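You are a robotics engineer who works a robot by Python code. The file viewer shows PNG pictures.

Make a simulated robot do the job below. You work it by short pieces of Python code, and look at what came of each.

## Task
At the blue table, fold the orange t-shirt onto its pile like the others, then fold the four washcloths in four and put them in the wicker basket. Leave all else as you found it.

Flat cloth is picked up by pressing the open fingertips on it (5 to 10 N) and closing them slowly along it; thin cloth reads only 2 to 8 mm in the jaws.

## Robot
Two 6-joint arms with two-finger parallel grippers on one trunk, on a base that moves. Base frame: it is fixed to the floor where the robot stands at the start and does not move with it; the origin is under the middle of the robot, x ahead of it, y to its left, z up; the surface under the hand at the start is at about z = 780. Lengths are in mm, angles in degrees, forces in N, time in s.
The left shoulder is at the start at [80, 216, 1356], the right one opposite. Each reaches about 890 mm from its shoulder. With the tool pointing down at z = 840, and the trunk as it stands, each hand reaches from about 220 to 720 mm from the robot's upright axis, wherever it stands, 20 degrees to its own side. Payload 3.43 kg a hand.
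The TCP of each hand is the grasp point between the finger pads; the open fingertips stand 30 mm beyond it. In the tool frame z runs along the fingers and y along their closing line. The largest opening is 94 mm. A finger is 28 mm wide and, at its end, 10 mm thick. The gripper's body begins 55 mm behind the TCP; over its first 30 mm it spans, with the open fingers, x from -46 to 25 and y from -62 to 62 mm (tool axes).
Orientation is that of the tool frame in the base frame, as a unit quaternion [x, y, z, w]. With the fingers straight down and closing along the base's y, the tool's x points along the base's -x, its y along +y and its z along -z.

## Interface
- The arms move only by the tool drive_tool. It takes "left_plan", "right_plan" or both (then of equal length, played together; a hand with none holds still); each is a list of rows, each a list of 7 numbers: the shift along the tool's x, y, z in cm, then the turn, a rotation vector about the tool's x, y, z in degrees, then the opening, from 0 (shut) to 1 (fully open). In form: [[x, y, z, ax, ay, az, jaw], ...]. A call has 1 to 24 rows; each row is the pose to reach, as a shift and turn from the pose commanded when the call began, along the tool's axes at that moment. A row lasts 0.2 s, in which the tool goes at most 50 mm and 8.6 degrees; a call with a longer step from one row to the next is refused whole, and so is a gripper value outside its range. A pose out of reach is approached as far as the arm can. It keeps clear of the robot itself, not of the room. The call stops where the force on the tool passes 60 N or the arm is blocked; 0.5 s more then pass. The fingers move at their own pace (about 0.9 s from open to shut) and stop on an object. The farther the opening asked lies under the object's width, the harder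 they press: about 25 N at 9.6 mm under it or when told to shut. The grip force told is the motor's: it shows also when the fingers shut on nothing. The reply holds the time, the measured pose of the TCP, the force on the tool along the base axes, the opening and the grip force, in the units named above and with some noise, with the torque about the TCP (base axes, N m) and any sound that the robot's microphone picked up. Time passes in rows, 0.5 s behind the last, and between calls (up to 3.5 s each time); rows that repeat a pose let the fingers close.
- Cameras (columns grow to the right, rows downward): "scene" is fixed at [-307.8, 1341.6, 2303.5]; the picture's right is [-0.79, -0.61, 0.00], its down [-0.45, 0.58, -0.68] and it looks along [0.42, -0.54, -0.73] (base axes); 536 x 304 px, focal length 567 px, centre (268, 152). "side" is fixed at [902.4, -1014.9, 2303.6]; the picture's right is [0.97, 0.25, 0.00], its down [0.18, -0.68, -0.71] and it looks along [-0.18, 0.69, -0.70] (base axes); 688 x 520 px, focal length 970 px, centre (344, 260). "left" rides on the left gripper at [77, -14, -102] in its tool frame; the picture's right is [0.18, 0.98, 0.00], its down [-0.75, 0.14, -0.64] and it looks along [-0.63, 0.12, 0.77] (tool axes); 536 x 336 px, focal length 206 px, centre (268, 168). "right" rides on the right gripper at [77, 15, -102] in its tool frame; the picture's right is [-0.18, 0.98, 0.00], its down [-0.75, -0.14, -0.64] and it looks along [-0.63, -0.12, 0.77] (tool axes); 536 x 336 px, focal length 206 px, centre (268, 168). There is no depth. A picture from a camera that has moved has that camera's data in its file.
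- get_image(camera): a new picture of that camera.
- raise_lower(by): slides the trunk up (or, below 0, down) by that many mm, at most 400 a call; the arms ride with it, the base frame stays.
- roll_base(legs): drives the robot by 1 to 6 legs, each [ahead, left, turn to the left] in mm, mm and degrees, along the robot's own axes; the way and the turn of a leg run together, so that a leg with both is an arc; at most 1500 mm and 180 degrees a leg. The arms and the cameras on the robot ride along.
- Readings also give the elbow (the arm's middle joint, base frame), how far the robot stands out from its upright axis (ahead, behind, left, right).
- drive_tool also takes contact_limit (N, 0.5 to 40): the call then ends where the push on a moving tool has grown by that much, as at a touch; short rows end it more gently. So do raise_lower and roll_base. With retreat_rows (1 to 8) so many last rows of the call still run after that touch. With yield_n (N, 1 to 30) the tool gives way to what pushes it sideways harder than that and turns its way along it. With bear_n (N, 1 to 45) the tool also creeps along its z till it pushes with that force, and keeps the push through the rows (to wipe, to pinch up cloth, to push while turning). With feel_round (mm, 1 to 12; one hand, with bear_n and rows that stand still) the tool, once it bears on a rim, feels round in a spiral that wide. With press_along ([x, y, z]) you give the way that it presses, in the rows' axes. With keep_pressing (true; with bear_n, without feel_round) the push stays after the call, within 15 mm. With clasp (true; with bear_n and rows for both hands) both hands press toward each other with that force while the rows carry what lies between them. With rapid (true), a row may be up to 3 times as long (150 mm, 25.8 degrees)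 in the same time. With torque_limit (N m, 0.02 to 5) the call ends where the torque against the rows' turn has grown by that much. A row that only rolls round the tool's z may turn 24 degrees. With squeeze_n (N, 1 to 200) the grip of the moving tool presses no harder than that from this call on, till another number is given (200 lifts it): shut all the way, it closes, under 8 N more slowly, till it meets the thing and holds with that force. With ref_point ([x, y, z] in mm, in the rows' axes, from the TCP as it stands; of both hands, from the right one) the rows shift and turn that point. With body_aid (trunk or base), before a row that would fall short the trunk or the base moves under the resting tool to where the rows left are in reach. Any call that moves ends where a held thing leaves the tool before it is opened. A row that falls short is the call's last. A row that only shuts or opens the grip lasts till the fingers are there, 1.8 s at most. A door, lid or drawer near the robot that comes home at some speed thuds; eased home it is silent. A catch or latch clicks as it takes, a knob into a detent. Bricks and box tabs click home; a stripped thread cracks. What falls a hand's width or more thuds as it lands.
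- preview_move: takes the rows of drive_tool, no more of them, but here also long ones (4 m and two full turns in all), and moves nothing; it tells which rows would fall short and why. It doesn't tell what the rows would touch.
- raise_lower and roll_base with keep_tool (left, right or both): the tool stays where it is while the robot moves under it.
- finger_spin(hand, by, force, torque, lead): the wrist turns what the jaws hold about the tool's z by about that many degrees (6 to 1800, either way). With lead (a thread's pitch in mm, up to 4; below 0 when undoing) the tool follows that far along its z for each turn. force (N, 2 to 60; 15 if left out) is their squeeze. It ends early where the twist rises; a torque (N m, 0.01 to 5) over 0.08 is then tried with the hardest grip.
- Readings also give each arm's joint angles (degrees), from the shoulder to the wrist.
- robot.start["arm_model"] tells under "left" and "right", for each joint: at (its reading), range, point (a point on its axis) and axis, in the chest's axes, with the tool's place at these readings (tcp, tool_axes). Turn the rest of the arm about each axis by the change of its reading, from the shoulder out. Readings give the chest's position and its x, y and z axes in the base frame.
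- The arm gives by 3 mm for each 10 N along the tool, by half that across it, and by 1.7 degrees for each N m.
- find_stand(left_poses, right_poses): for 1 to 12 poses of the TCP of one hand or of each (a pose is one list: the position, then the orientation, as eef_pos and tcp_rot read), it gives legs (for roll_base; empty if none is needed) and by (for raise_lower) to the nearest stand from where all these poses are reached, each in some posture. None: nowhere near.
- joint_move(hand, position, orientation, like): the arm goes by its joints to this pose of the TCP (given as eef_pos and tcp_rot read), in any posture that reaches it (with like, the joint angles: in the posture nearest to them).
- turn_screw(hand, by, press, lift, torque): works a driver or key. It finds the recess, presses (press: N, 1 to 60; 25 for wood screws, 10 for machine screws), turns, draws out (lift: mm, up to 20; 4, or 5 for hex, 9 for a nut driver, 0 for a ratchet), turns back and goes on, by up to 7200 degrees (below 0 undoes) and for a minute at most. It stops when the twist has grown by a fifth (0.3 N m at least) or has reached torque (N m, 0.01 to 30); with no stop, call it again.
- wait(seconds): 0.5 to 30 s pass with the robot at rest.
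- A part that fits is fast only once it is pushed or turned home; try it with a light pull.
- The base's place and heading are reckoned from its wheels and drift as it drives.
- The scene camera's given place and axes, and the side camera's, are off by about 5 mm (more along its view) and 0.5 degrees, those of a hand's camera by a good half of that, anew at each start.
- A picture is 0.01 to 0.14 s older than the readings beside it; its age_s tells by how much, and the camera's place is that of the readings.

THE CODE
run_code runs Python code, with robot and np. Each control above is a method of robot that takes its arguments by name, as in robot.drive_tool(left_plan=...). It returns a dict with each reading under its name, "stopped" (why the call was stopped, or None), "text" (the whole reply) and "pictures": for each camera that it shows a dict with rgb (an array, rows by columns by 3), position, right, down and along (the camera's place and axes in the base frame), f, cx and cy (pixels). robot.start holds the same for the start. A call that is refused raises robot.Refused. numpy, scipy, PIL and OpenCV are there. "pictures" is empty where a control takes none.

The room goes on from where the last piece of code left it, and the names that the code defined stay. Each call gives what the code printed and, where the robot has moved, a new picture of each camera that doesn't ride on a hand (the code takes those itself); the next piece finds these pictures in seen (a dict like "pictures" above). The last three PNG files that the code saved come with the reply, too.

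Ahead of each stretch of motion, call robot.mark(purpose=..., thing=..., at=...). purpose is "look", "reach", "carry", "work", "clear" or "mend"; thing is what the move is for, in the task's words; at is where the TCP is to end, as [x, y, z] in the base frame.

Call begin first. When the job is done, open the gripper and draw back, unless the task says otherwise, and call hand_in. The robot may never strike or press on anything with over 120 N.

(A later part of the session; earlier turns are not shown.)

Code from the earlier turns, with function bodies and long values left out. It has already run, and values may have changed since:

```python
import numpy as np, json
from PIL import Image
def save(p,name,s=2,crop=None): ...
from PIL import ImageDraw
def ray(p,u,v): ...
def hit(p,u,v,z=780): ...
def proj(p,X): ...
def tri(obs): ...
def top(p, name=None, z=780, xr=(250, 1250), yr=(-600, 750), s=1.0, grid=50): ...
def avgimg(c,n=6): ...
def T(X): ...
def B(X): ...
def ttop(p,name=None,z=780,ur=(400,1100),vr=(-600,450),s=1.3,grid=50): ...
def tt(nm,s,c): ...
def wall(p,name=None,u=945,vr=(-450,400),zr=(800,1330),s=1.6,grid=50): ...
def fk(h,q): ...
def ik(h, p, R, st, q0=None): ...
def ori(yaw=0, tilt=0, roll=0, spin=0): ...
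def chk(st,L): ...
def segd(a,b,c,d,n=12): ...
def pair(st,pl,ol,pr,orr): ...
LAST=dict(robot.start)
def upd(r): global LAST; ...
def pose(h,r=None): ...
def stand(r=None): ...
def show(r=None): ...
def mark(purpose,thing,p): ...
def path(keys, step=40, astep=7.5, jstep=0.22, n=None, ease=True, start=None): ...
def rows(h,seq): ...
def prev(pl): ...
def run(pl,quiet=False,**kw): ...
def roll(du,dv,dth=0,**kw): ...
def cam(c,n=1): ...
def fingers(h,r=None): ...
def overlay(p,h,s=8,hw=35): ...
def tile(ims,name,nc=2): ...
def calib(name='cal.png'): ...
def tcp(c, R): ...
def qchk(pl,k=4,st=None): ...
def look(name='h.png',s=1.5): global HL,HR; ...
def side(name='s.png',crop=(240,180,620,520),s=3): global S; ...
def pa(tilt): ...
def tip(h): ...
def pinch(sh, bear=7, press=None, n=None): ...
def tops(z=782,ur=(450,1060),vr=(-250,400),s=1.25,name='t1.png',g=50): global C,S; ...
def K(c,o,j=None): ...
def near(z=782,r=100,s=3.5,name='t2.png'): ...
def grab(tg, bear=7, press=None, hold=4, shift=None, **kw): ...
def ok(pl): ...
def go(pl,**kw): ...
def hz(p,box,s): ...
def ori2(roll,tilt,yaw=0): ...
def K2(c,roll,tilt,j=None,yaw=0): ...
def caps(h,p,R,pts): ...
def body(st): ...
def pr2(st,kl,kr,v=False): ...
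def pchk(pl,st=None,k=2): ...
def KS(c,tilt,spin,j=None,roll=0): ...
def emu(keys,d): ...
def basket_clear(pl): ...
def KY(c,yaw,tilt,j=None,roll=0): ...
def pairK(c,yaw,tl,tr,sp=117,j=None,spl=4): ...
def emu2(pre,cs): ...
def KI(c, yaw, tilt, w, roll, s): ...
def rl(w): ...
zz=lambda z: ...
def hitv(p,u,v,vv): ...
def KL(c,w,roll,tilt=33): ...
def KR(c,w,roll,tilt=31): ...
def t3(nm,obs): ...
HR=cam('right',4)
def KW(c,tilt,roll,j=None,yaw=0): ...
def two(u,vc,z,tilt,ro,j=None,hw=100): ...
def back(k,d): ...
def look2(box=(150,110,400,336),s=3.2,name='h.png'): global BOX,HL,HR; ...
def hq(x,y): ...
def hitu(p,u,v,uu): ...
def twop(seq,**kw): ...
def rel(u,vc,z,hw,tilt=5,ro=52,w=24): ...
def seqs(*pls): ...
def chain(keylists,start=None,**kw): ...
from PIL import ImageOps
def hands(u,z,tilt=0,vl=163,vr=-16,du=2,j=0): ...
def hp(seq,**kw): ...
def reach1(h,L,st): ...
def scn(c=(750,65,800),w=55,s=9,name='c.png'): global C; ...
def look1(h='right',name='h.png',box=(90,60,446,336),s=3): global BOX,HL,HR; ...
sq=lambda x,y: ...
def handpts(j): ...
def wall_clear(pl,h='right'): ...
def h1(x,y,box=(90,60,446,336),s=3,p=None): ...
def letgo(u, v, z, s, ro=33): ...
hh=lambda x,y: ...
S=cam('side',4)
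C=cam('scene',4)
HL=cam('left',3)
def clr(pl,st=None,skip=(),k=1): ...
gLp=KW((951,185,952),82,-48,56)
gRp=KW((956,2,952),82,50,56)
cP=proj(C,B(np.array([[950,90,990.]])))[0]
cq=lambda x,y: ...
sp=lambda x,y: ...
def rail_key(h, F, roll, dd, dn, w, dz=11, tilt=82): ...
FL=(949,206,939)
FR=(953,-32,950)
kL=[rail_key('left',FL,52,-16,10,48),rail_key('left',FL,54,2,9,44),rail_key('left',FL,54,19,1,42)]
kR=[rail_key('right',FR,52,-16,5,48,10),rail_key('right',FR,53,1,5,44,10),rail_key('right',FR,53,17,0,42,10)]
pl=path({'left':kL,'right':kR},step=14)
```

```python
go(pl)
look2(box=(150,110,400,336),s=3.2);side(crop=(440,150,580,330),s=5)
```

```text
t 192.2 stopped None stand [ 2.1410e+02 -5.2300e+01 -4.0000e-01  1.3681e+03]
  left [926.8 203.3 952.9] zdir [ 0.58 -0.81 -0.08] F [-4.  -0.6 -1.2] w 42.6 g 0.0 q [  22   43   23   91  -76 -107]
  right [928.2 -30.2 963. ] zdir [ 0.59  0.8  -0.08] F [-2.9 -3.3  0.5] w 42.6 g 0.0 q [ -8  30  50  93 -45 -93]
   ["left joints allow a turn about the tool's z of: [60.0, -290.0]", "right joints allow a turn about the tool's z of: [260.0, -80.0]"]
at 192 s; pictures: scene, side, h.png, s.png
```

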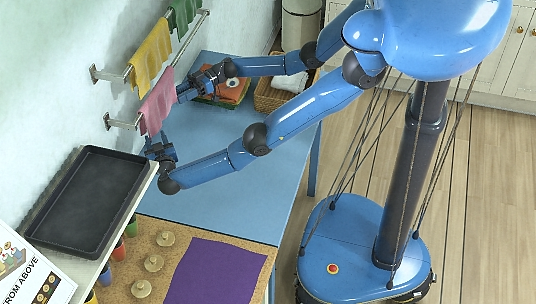

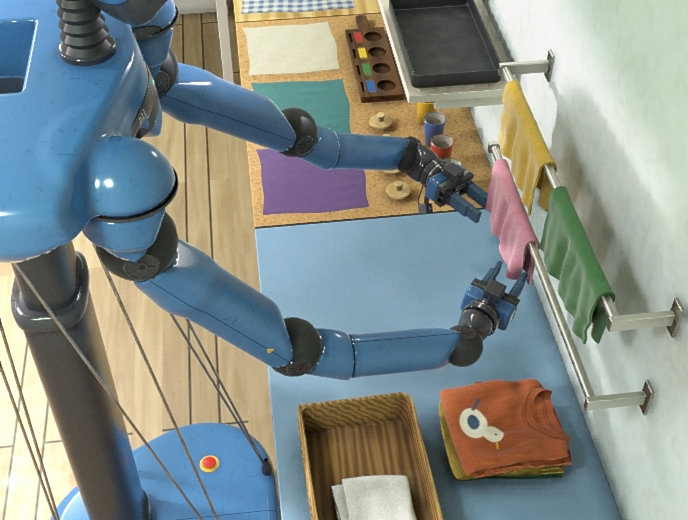

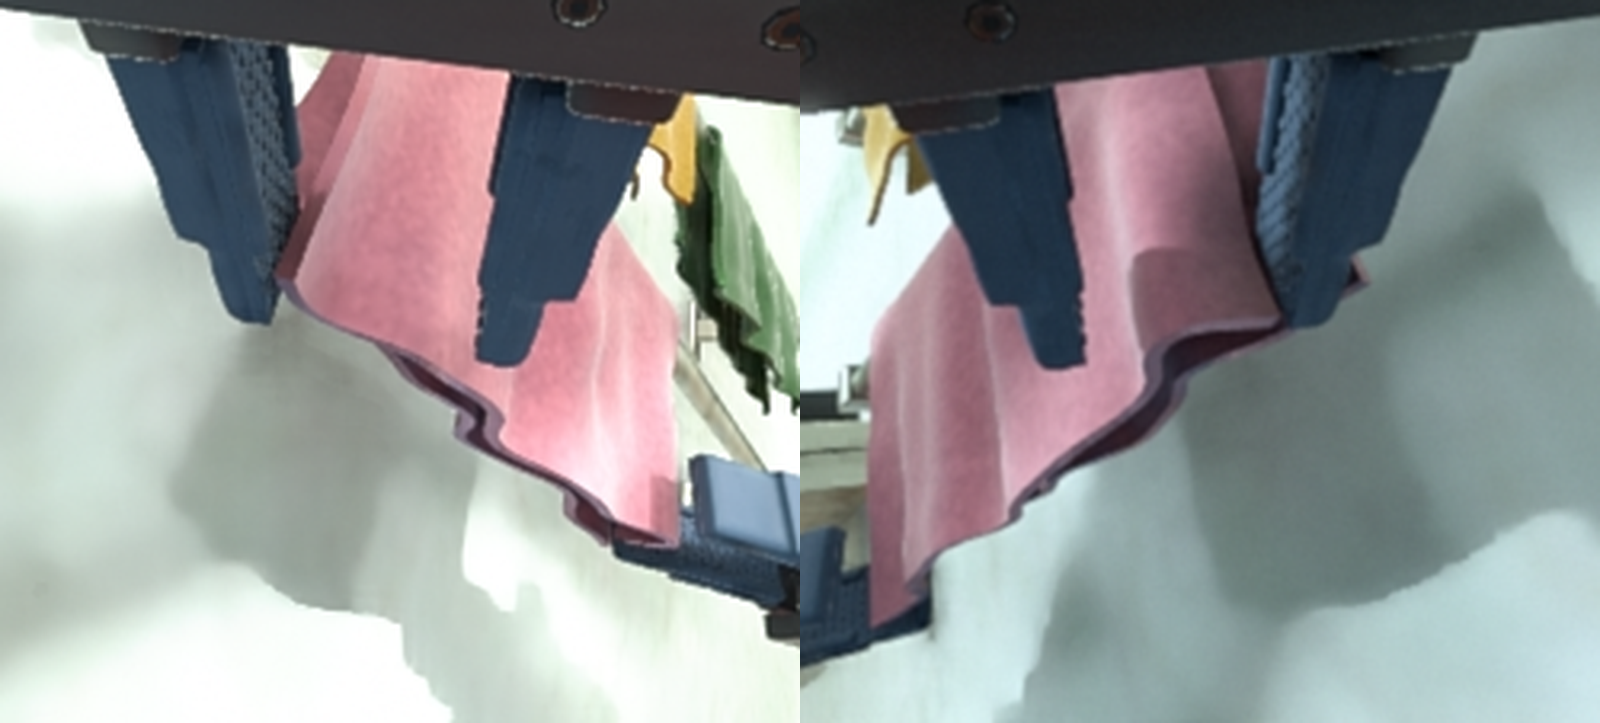

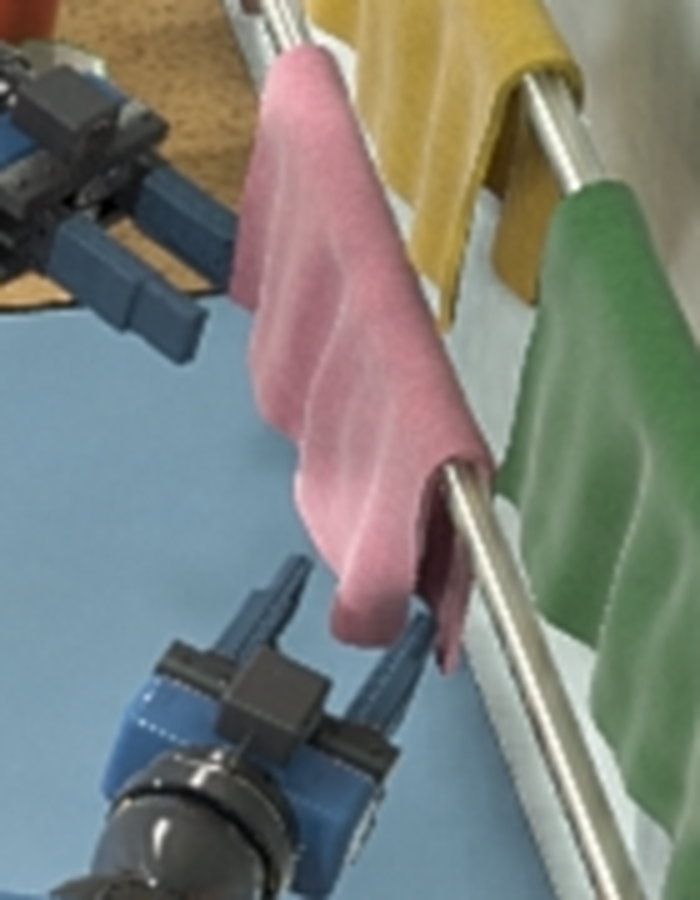

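```python
sp=lambda x,y:(S,440+x/5,150+y/5)
def intool(h,X):
    p,R=pose(h);return (R.T@(np.array(X)-p)).round(1)
a=t3('BL',[hq(281,275),hq(872,625),sp(233,302)]);print(intool('left',a))
a=t3('BL2',[hq(281,275),hq(872,625)]);print(intool('left',a))
a=t3('BR',[hq(1283,323),hq(613,522)]);print(intool('right',a))
a=t3('BR2',[hq(1283,323),sp(410,630)]);print(intool('right',a))
a=t3('bulge',[hq(1160,345),sp(335,632)]);print(intool('right',a))
def ovl(name='h.png',box=(200,170,340,300),s=6):
    ims=[]
    for h,p in (('left',HL),('right',HR)):
        im=Image.fromarray(np.asarray(p['rgb'])[::-1,::-1].copy().astype(np.uint8)).crop(box).resize((int((box[2]-box[0])*s),int((box[3]-box[1])*s)),Image.LANCZOS)
        im=ImageOps.autocontrast(im.point(lambda x:int(255*(x/255)**.7)));d=ImageDraw.Draw(im)
        P0,R=pose(h);w=LAST[h+'_width']/2
        for sy in(-1,1):
            for z in(30,20,10):
                q=proj(p,B(np.array([P0+R@[x,sy*w,z] for x in(-14,14)])));q=(np.array([536,336])-q-box[:2])*s
                d.line([tuple(q[0]),tuple(q[1])],fill=(255,255,0) if z==30 else (0,255,0))
        ims.append(im)
    tile(ims,name)
ovl()
```

```text
BL [946. 204. 937.] [[0.2, -2.5], [-0.6, 0.7], [-0.5, -0.6]]
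[12.8 17.6 12.3]
BL2 [946. 205. 938.] [[0.7, -1.0], [0.3, 0.5]]
[12.6 17.8 10.7]
BR [966. -14. 952.] [[3.2, 4.0], [1.4, -2.6]]
[  5.4 -21.2  36.4]
BR2 [969. -10. 951.] [[2.8, 0.1], [0.8, 0.7]]
[  6.2 -21.9  41.1]
bulge [939.  -3. 948.] [[-1.0, -0.0], [-0.3, -0.2]]
[12.8  6.  29.5]
at 192 s; pictures: h.png
```

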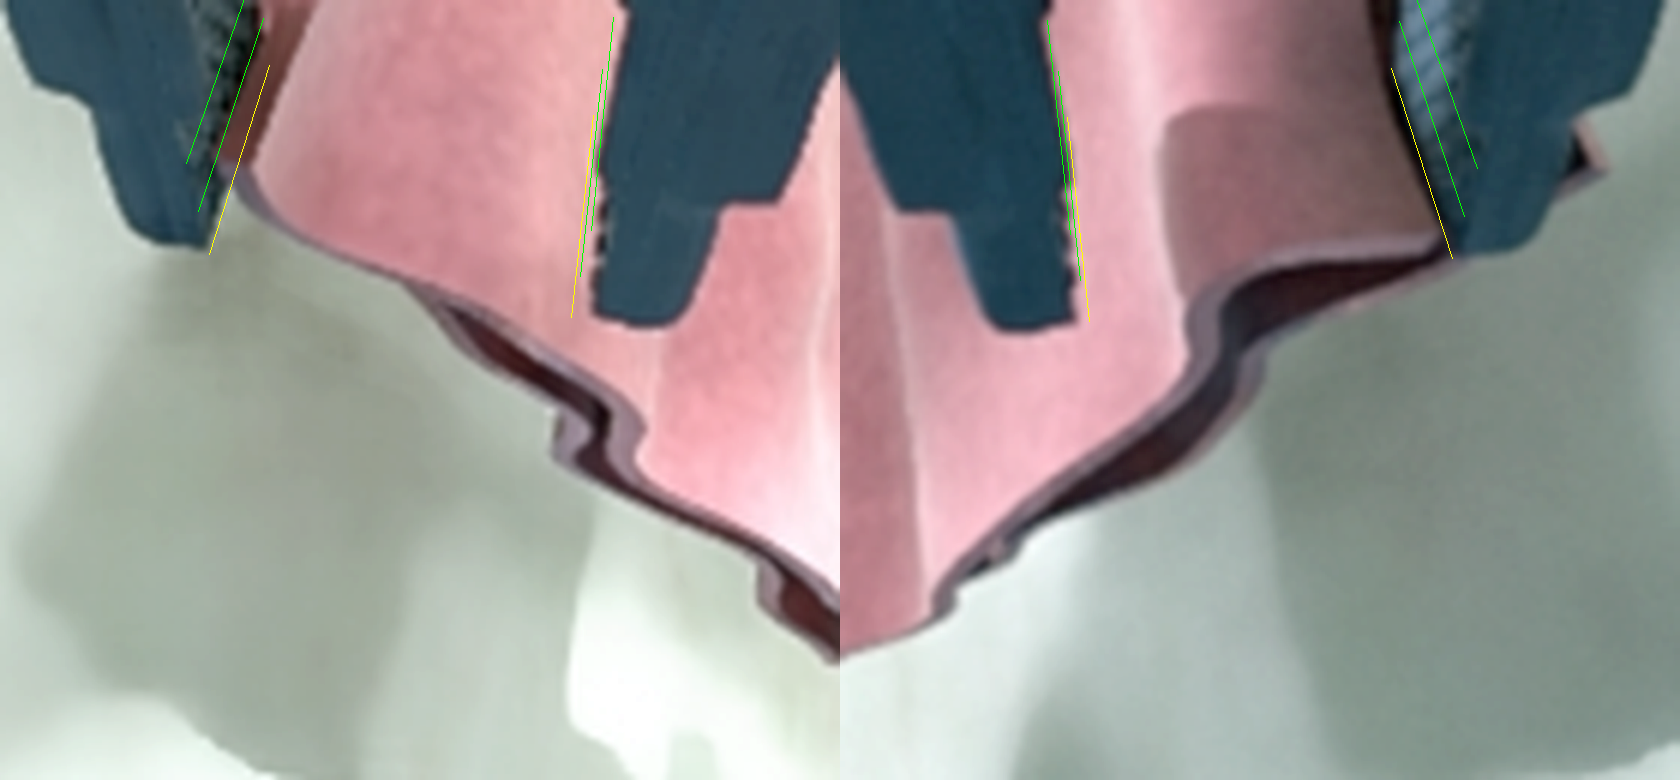

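```python
pl=path({'right':[rail_key('right',FR,53,8,6,42,10),rail_key('right',FR,53,6,12,42,10),rail_key('right',FR,53,18,11,42,10)]},step=8)
mark('mend','pink washcloth: right corner',pl['right'][-1][0])
go(pl)
look2(box=(150,110,400,336),s=3.2);side(crop=(440,150,580,330),s=5);ovl('c.png')
```

```text
t 193.6 stopped None stand [ 2.1460e+02 -5.2100e+01 -4.0000e-01  1.3681e+03]
  left [926.9 203.3 952.3] zdir [ 0.58 -0.81 -0.08] F [-3.3 -0.1 -1.6] w 42.6 g 0.1 q [  22   43   23   91  -76 -107]
  right [938.4 -35.6 961.9] zdir [ 0.59  0.8  -0.08] F [-1.7 -3.7  1.4] w 42.6 g 0.0 q [ -8  32  46  95 -46 -96]
   ["right joints allow a turn about the tool's z of: [260.0, -70.0]"]
at 195 s; pictures: scene, side, h.png, s.png, c.png
```

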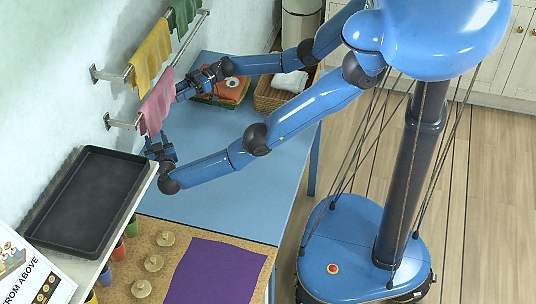

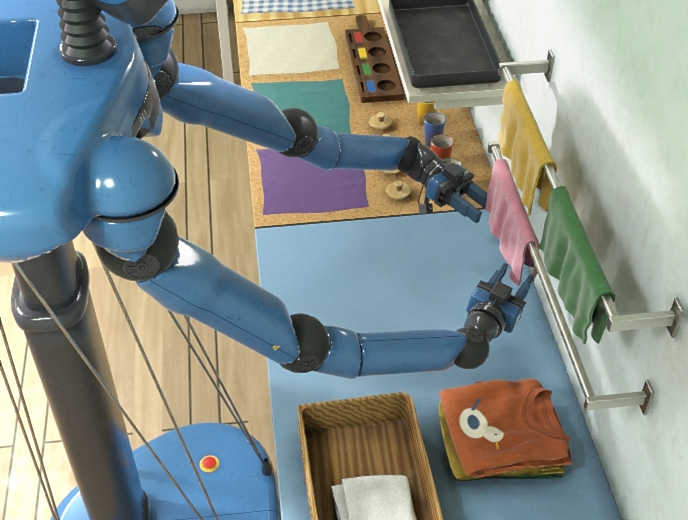

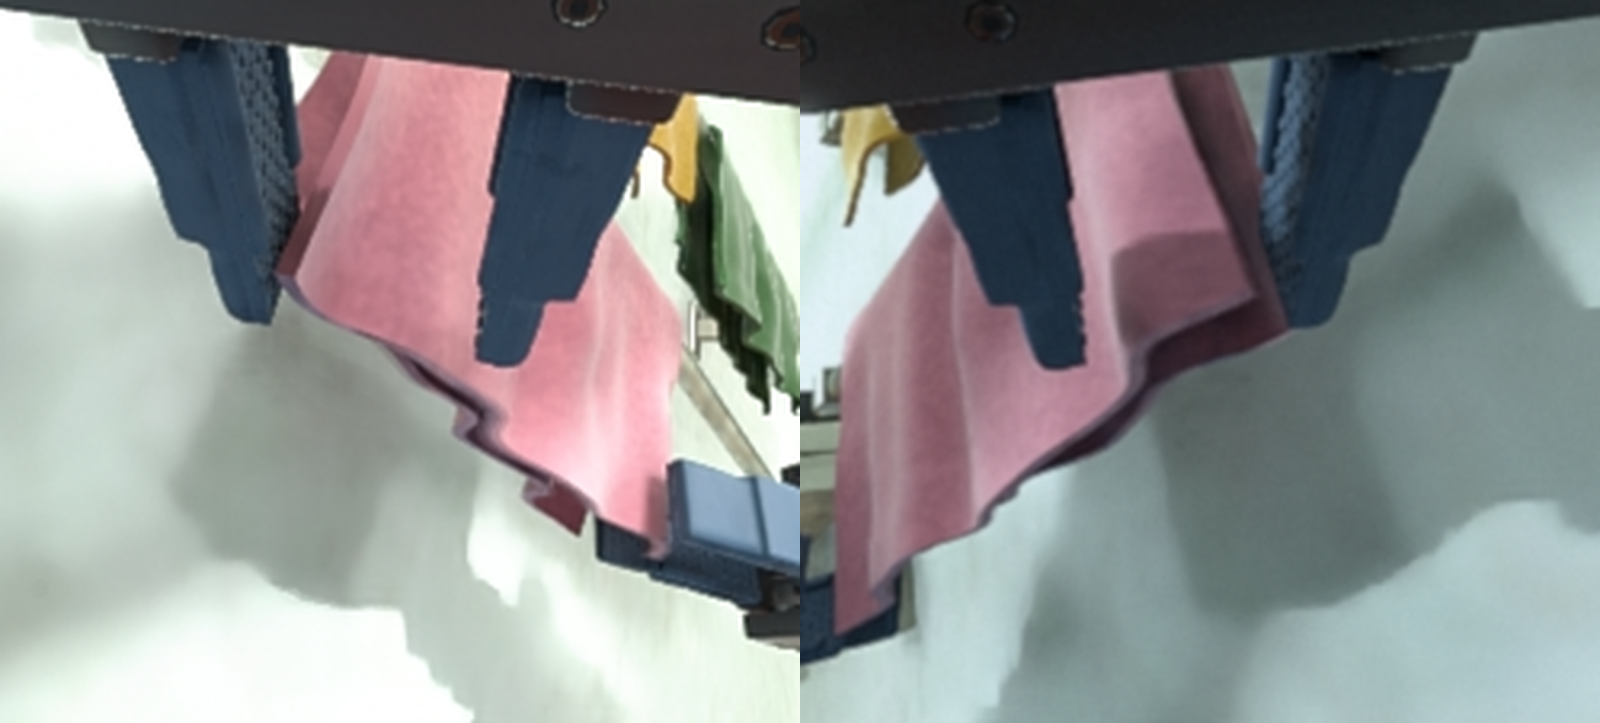

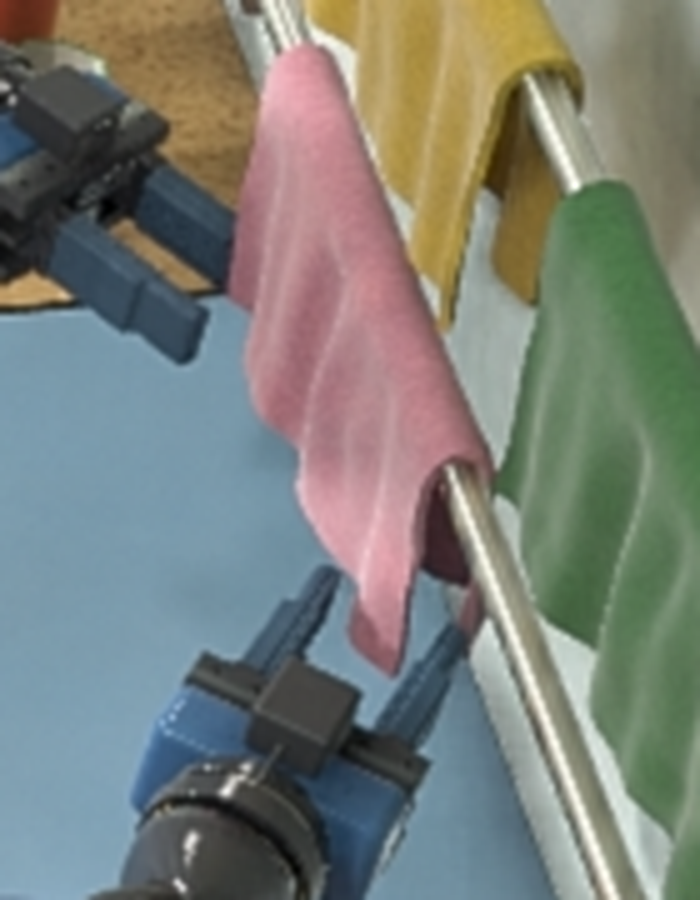

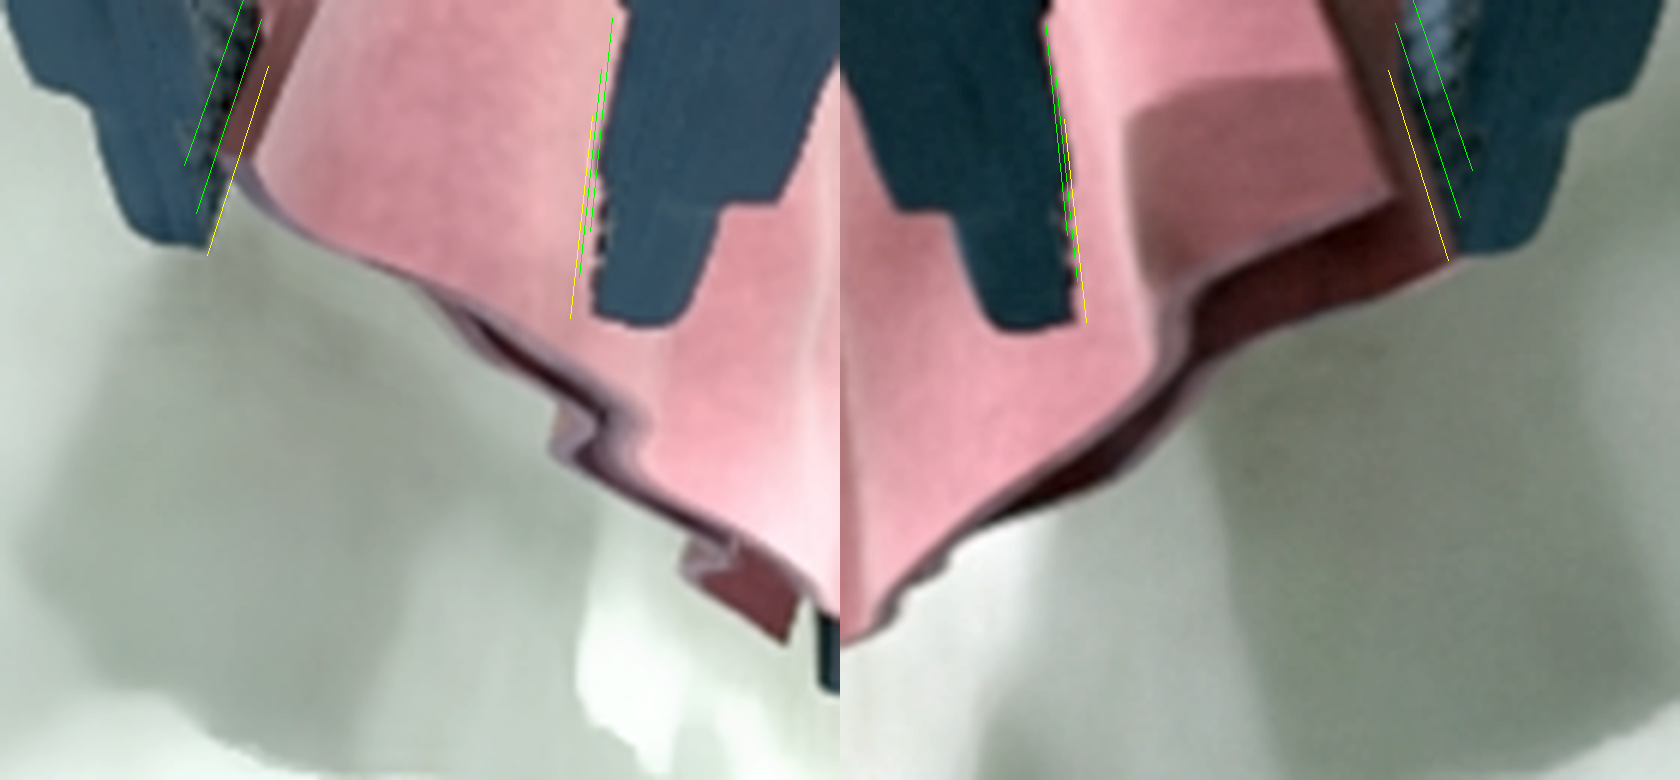

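```python
mark('reach','pink washcloth: lower corners',rail_key('right',FR,53,17,-2,4,10)[0])
def shut(k): return (k[0],k[1],0)
pl=path({'left':[shut(rail_key('left',FL,54,19,-8,4))],'right':[shut(rail_key('right',FR,53,17,-3,4,10))]},n=5,ease=False)
for h in pl: pl[h]+=[pl[h][-1]]
go(pl)
look2(box=(150,110,400,336),s=3.2);side(crop=(440,150,580,330),s=5)
```

```text
Traceback (most recent call last):
  File "code106", line 5, in <module>
    go(pl)
    ~~^^^^
  File "code24", line 9, in go
    ok(pl);return run(pl,**kw)
    ~~^^^^
  File "code24", line 7, in ok
    if 'every row is in reach' not in t: raise RuntimeError(t)
                                         ^^^^^^^^^^^^^^^^^^^^^
RuntimeError: left hand would fall short: row 5, 6 (row 5: the arm is stretched; short by 4.0 mm and 0.0 degrees; the last pose is in reach with the trunk moved by -100.0 mm; with body_aid the robot looks for a place from which the rows are in reach)
at 195 s; pictures: scene, side
```

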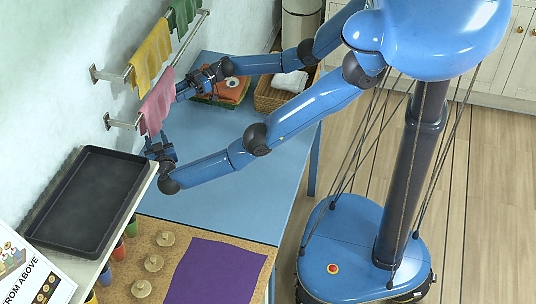

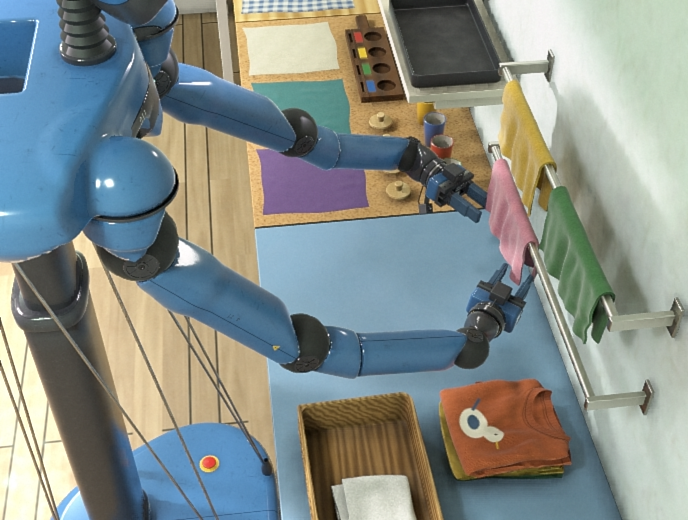

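```python
pl=path({'left':[shut(rail_key('left',FL,51,19,-10,4))],'right':[shut(rail_key('right',FR,53,17,-3,4,10))]},n=5,ease=False)
for h in pl: pl[h]+=[pl[h][-1]]
go(pl)
look2(box=(150,110,400,336),s=3.2);side(crop=(440,150,580,330),s=5)
```

```text
t 196.8 stopped None stand [ 2.1450e+02 -5.2400e+01 -4.0000e-01  1.3681e+03]
  left [932.4 206.6 953.1] zdir [ 0.62 -0.78 -0.09] F [-3.1 -1.  -0.3] w 3.1 g 20.8 q [  22   40   30   91  -72 -103]
  right [941.6 -39.1 961.8] zdir [ 0.6   0.8  -0.09] F [-2.7 -3.1  0.8] w 10.1 g 24.5 q [ -8  33  45  95 -46 -96]
   ["left joints allow a turn about the tool's z of: [70.0, -270.0]", "right joints allow a turn about the tool's z of: [270.0, -70.0]"]
at 197 s; pictures: scene, side, h.png, s.png
```

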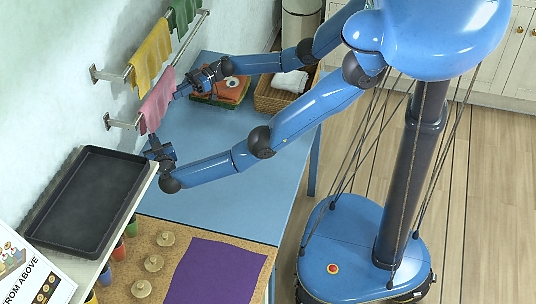

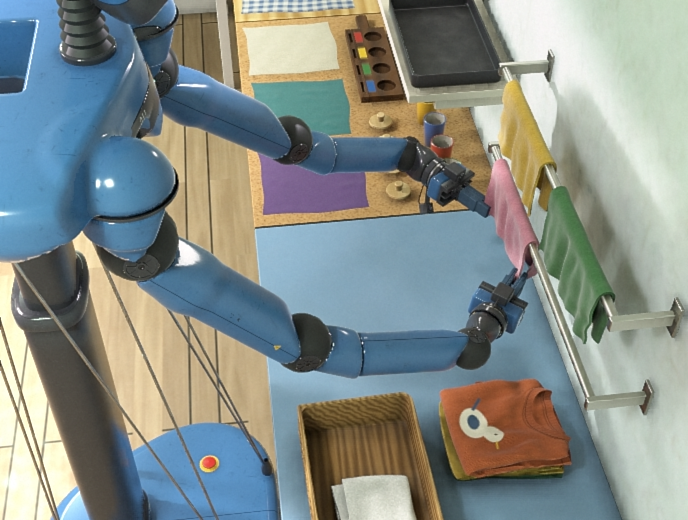

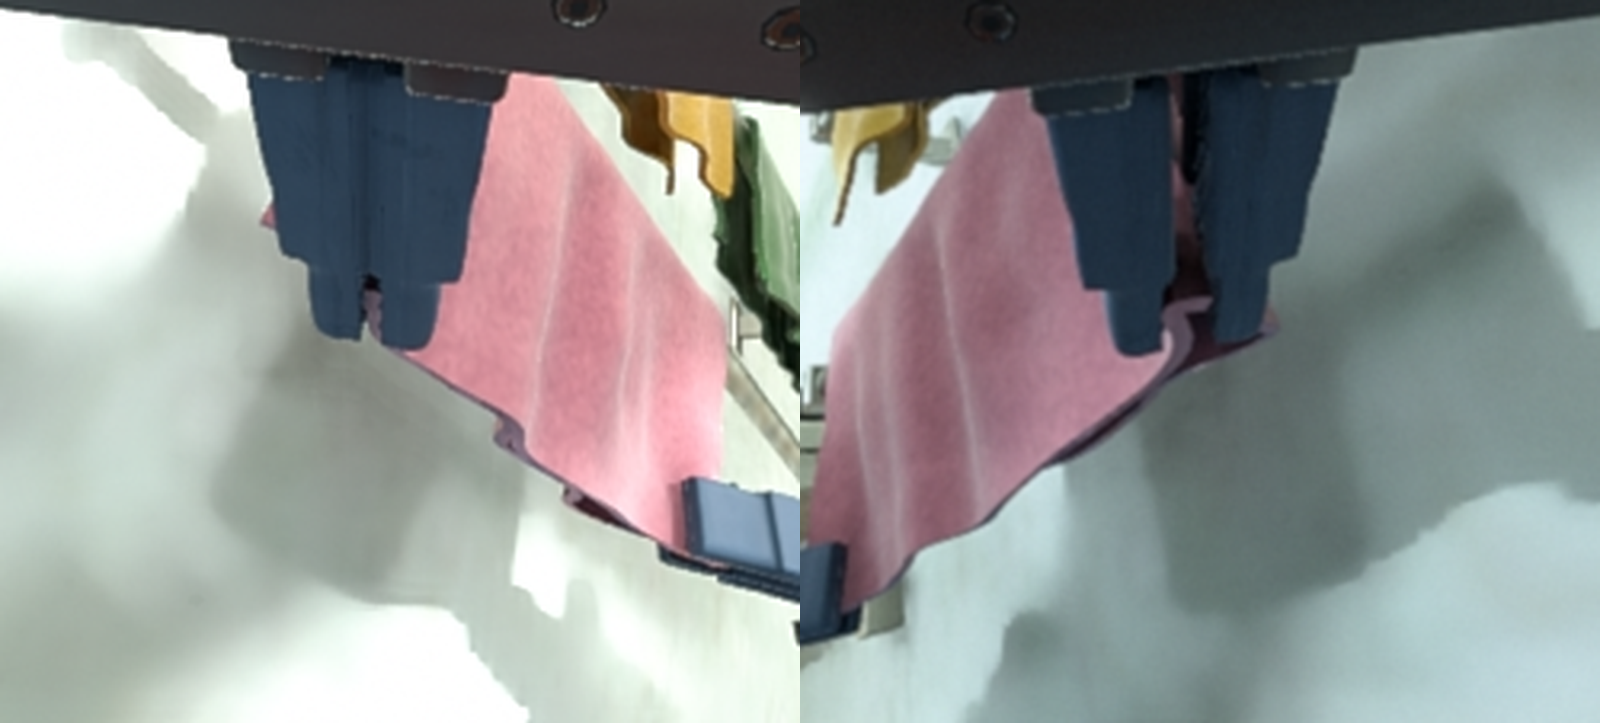

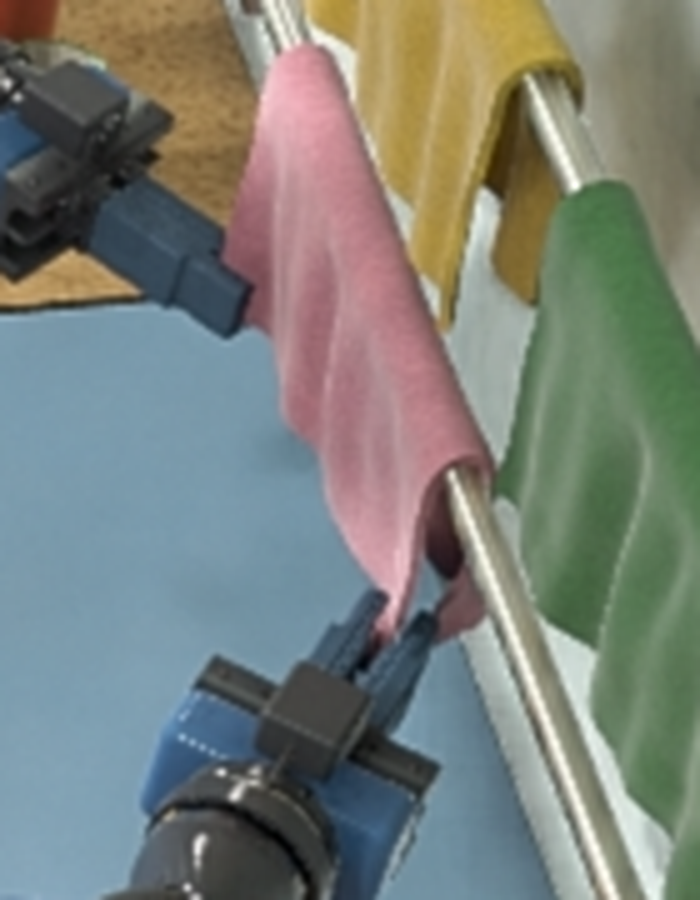

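```python
VC=86
pl=twop([(912,84,974,78,51,100),(850,VC,1028,68,49,101),(780,VC,1062,58,47,101),(712,VC,1068,52,46,102),(665,VC,1058,46,46,102),(645,VC,1035,42,46,102)],step=30)
clr(pl)
mark('carry','pink washcloth: off the rail onto the table',pl['right'][-1][0])
go(pl)
look2(box=(90,110,446,336),s=2.3);side(crop=(300,170,560,390),s=4);scn((660,86,930),w=65,s=7)
```

```text
left qmin [  23.   -2.   44.   66. -112.  -94.    0.] qmax [ 39.  34. 127.  87. -73. -22.   0.]
right qmin [-19. -10.  56.  33. -76. -86.   0.] qmax [ -8.  27. 135.  88. -44.   7.   0.]
{('left', 'shelf'): (20, 2), ('left', 'cups'): (67, 0), ('left', 'rail1'): (48, 1), ('right', 'pile'): (26, 0), ('right', 'rail1'): (45, 0)}
arms 183 body 93
t 200.2 stopped None stand [ 2.1470e+02 -5.2300e+01 -4.0000e-01  1.3681e+03]
  left [ 630.8  208.3 1051.2] zdir [ 0.47 -0.72 -0.52] F [-2.5 -2.  -1.2] w 3.1 g 21.5 q [  39   -2  127   66 -112  -22]
  right [ 630.6  -37.1 1049.1] zdir [ 0.47  0.72 -0.51] F [-1.7 -1.9  1.8] w 10.1 g 25.2 q [-20 -10 135  33 -74   7]
   ["left joints allow a turn about the tool's z of: [150.0, -190.0]", "right joints allow a turn about the tool's z of: [160.0, -180.0]"]
at 203 s; pictures: scene, side, h.png, s.png, c.png
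```

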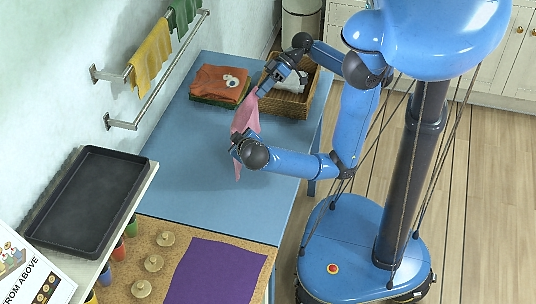

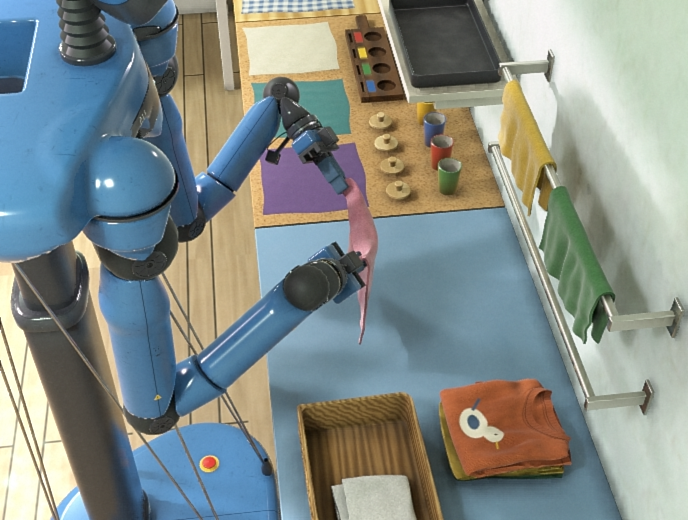

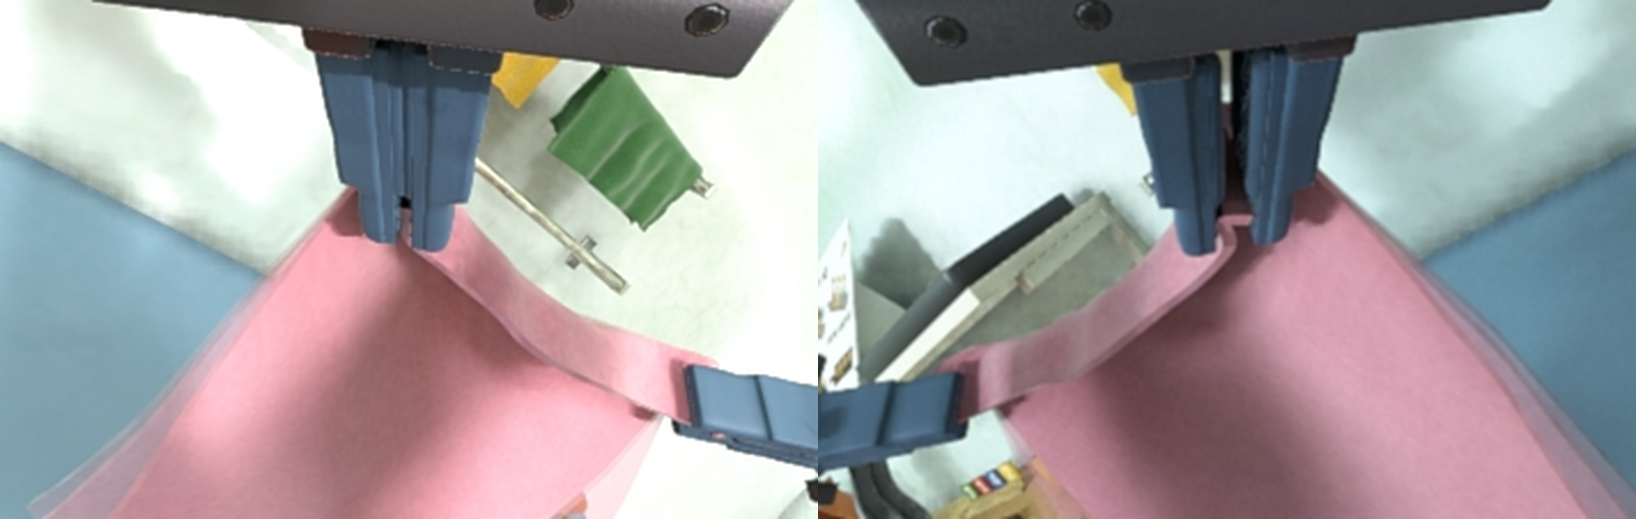

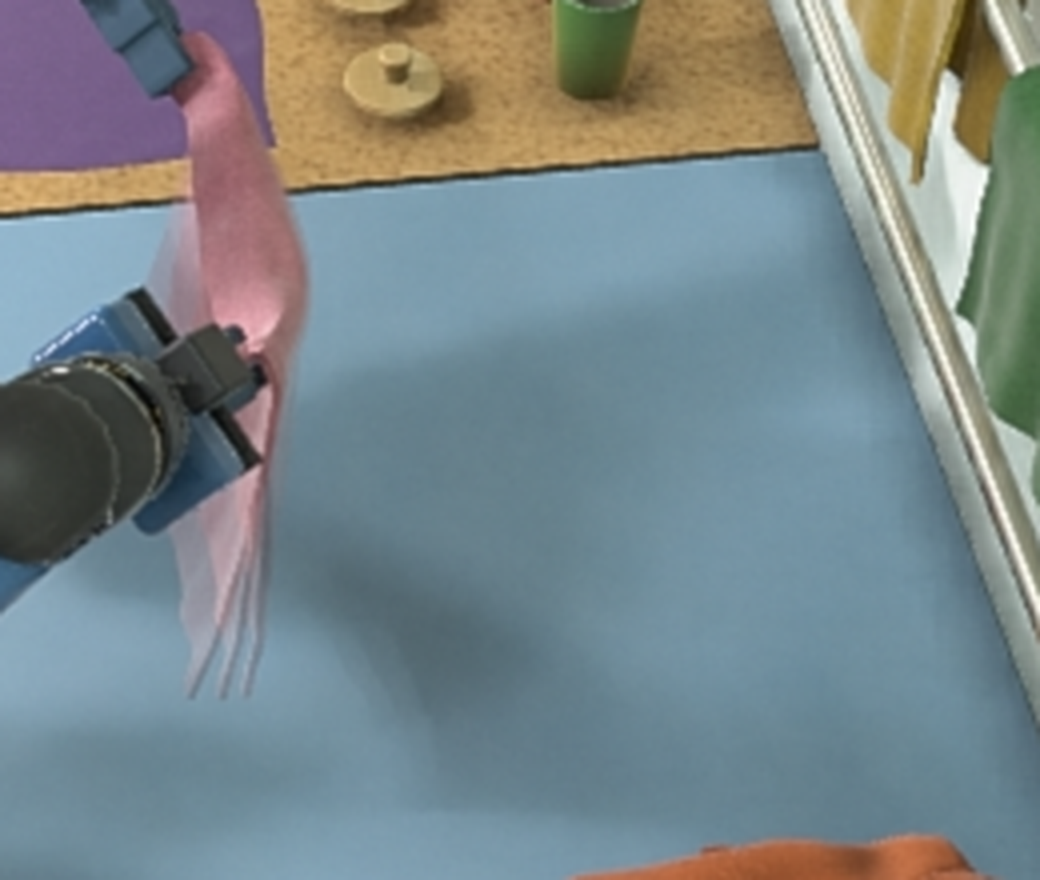

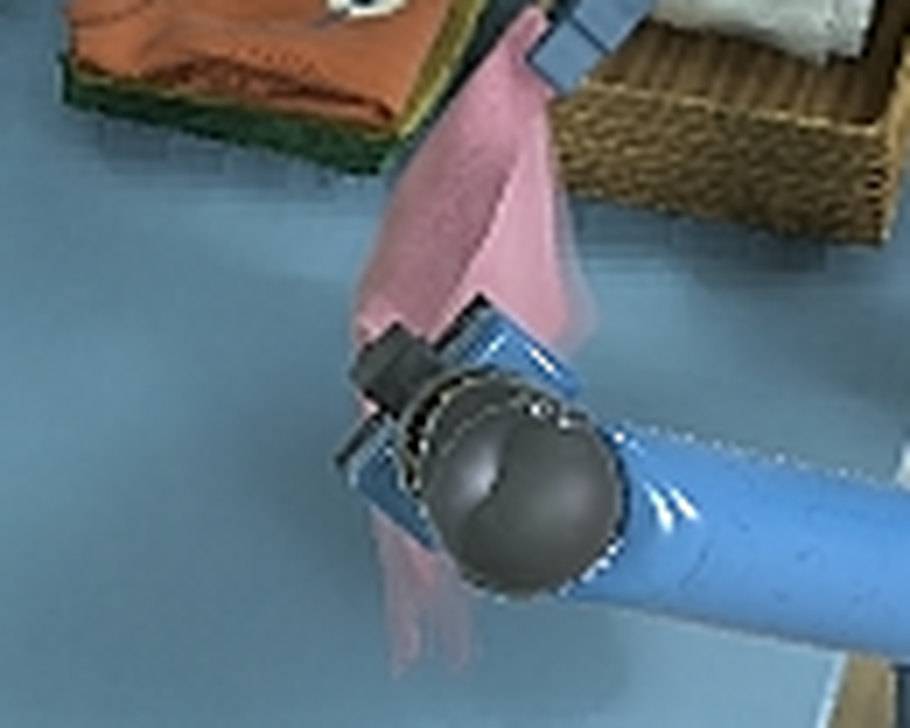

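```python
mark('work','pink washcloth: first fold',(690,-16,801))
pl=twop([(662,VC,988,34,46,102),(718,VC,934,24,48,102),(772,VC,896,13,50,102),(803,VC,880,6,50,102)],step=24)
clr(pl)
go(pl)
look2(box=(90,110,446,336),s=2.3);side(crop=(320,210,500,380),s=5)
tops(784,(600,880),(-100,270),2.0,g=20)
```

```text
left qmin [  23.   -1.   58.   49. -112.  -23.    0.] qmax [  38.   31.  124.   64. -103.  -20.    0.]
right qmin [-19.  -9.  69.  34. -82.   3.   0.] qmax [ -9.  24. 132.  49. -75.   7.   0.]
{('left', 'shelf'): (-3, 10), ('right', 'pile'): (53, 10)}
arms 185 body 94
t 205.9 stopped None stand [ 2.1480e+02 -5.2300e+01 -4.0000e-01  1.3681e+03]
  left [800.8 211.  898.3] zdir [ 0.07 -0.77 -0.63] F [-2.7 -1.  -1. ] w 2.8 g 21.2 q [  23   30   58   49 -102  -20]
  right [800.5 -39.  897.9] zdir [ 0.07  0.76 -0.64] F [-1.   1.2  1. ] w 10.1 g 25.5 q [ -9  24  69  49 -82   4]
   ["left joints allow a turn about the tool's z of: [150.0, -190.0]", "right joints allow a turn about the tool's z of: [170.0, -170.0]"]
at 206 s; pictures: scene, side, h.png, s.png, t1.png
```

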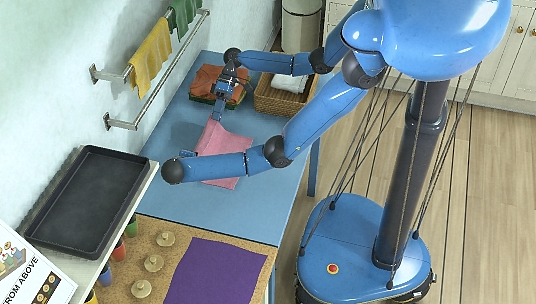

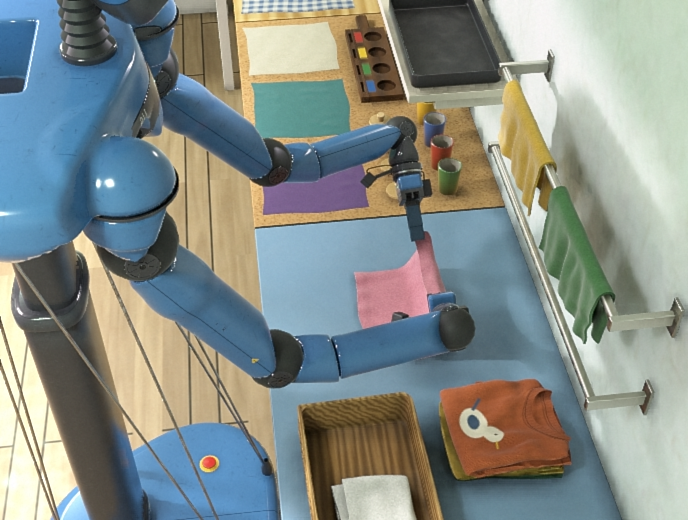

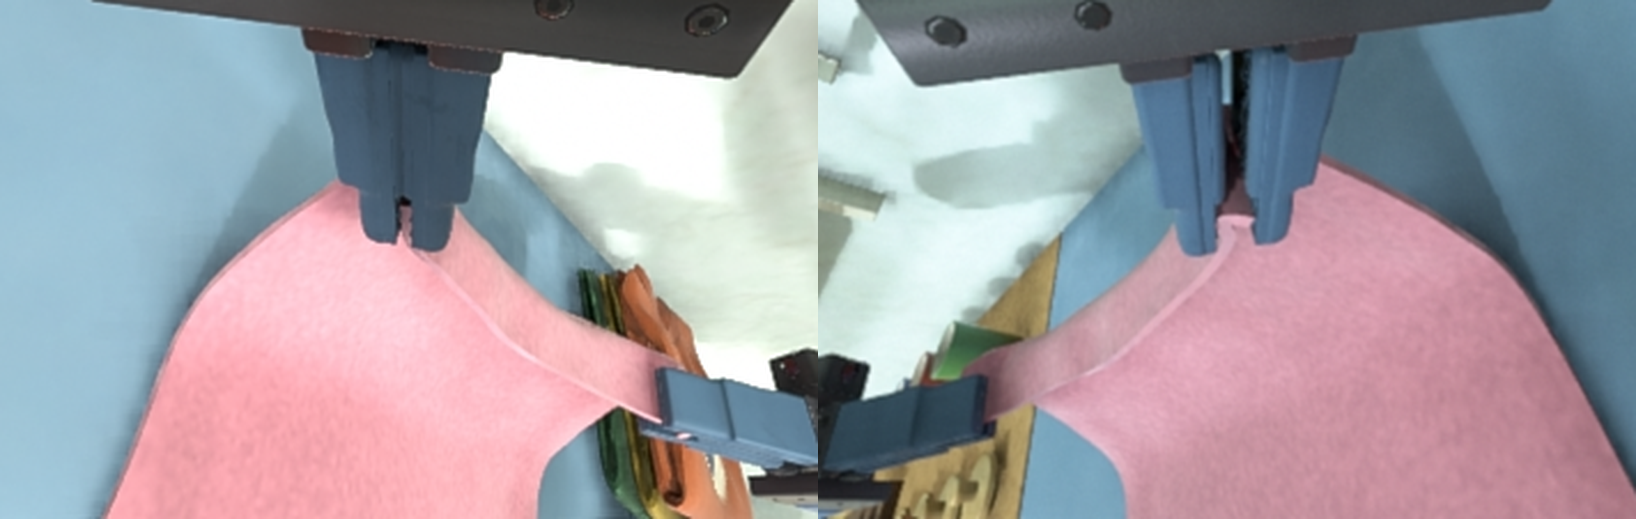

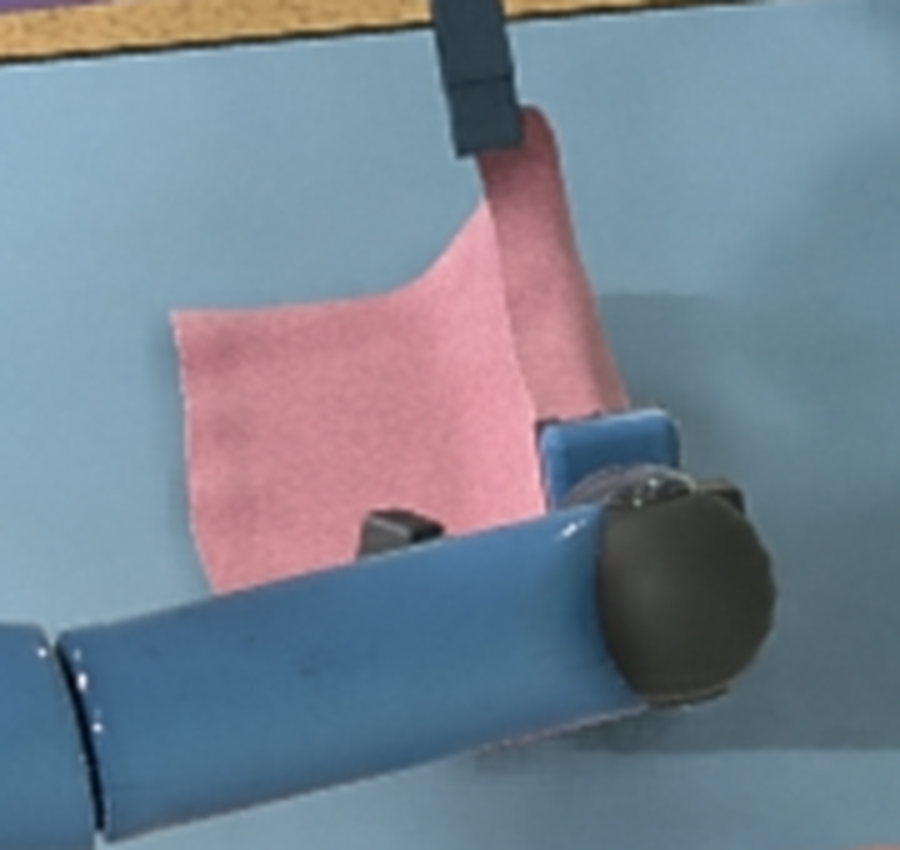

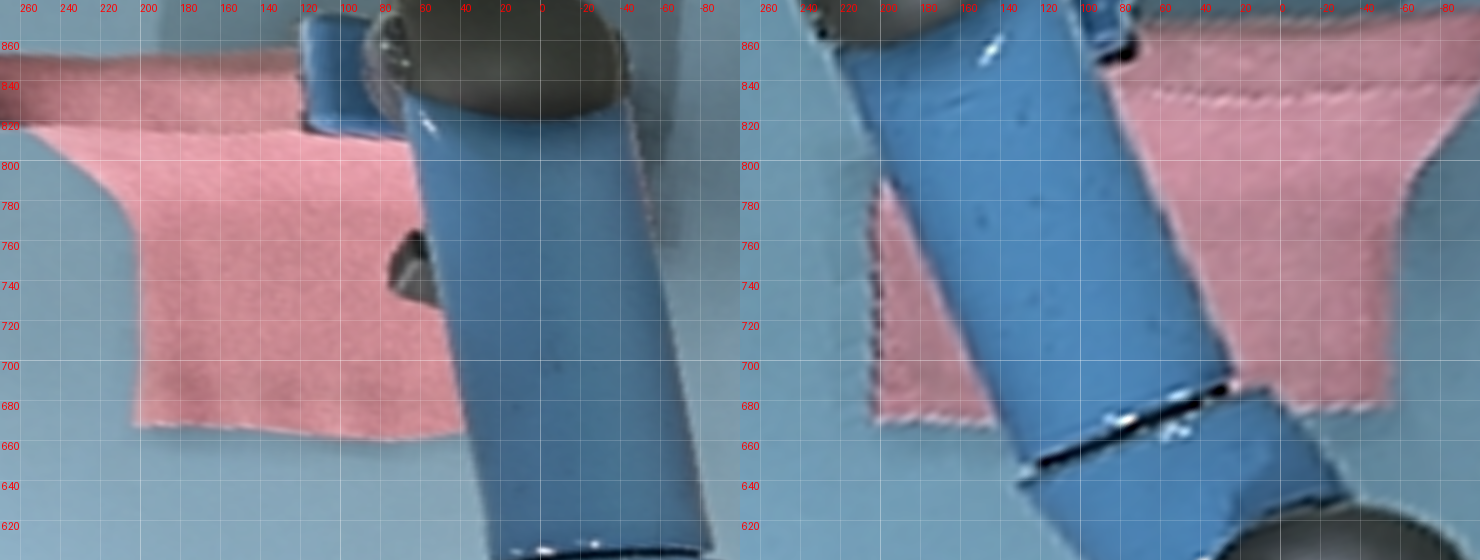

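```python
def two2(u,vc,z,tilt,ro,hw,du=0,j=None): return KW((u-du,vc+hw,z),tilt,-ro,j),KW((u+du,vc-hw,z),tilt,ro,j)
def twop2(seq,**kw):
    ks=[two2(*s) for s in seq];return path({'left':[k[0] for k in ks],'right':[k[1] for k in ks]},**kw)
pl=twop2([(770,83,860,7,50,102,0),(724,81,832,7,51,102,1),(690,80,808,5,52,102.5,1.5),(675.5,79.5,800,5,52,103,1.5)],step=22)
clr(pl);go(pl)
look2(box=(90,110,446,336),s=2.3);side(crop=(320,210,500,380),s=5)
tops(786,(600,880),(-100,270),2.0,g=20)
```

```text
left qmin [  24.   11.   61.   48. -105.  -28.    0.] qmax [  30.   28.   71.   49. -103.  -21.    0.]
right qmin [-10.   4.  71.  49. -81.  -2.   0.] qmax [ -9.  22.  81.  52. -77.   3.   0.]
{('left', 'shelf'): (6, 0), ('left', 'table'): (8, 7), ('right', 'pile'): (17, 4), ('right', 'basket'): (14, 7), ('right', 'table'): (8, 7)}
arms 187 body 95
t 208.0 stopped None stand [ 2.1390e+02 -5.2300e+01 -4.0000e-01  1.3681e+03]
  left [672.4 206.5 818.7] zdir [ 0.06 -0.79 -0.62] F [-3.6 -0.6  0.5] w 2.8 g 21.0 q [  30   12   71   48 -105  -28]
  right [674.8 -47.7 818.8] zdir [ 0.05  0.79 -0.61] F [-2.1  0.2  1.2] w 10.1 g 25.0 q [ -9   4  81  53 -77  -3]
   ["left joints allow a turn about the tool's z of: [140.0, -200.0]", "right joints allow a turn about the tool's z of: [170.0, -170.0]"]
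at 208 s; pictures: scene, side, h.png, s.png, t1.png
```

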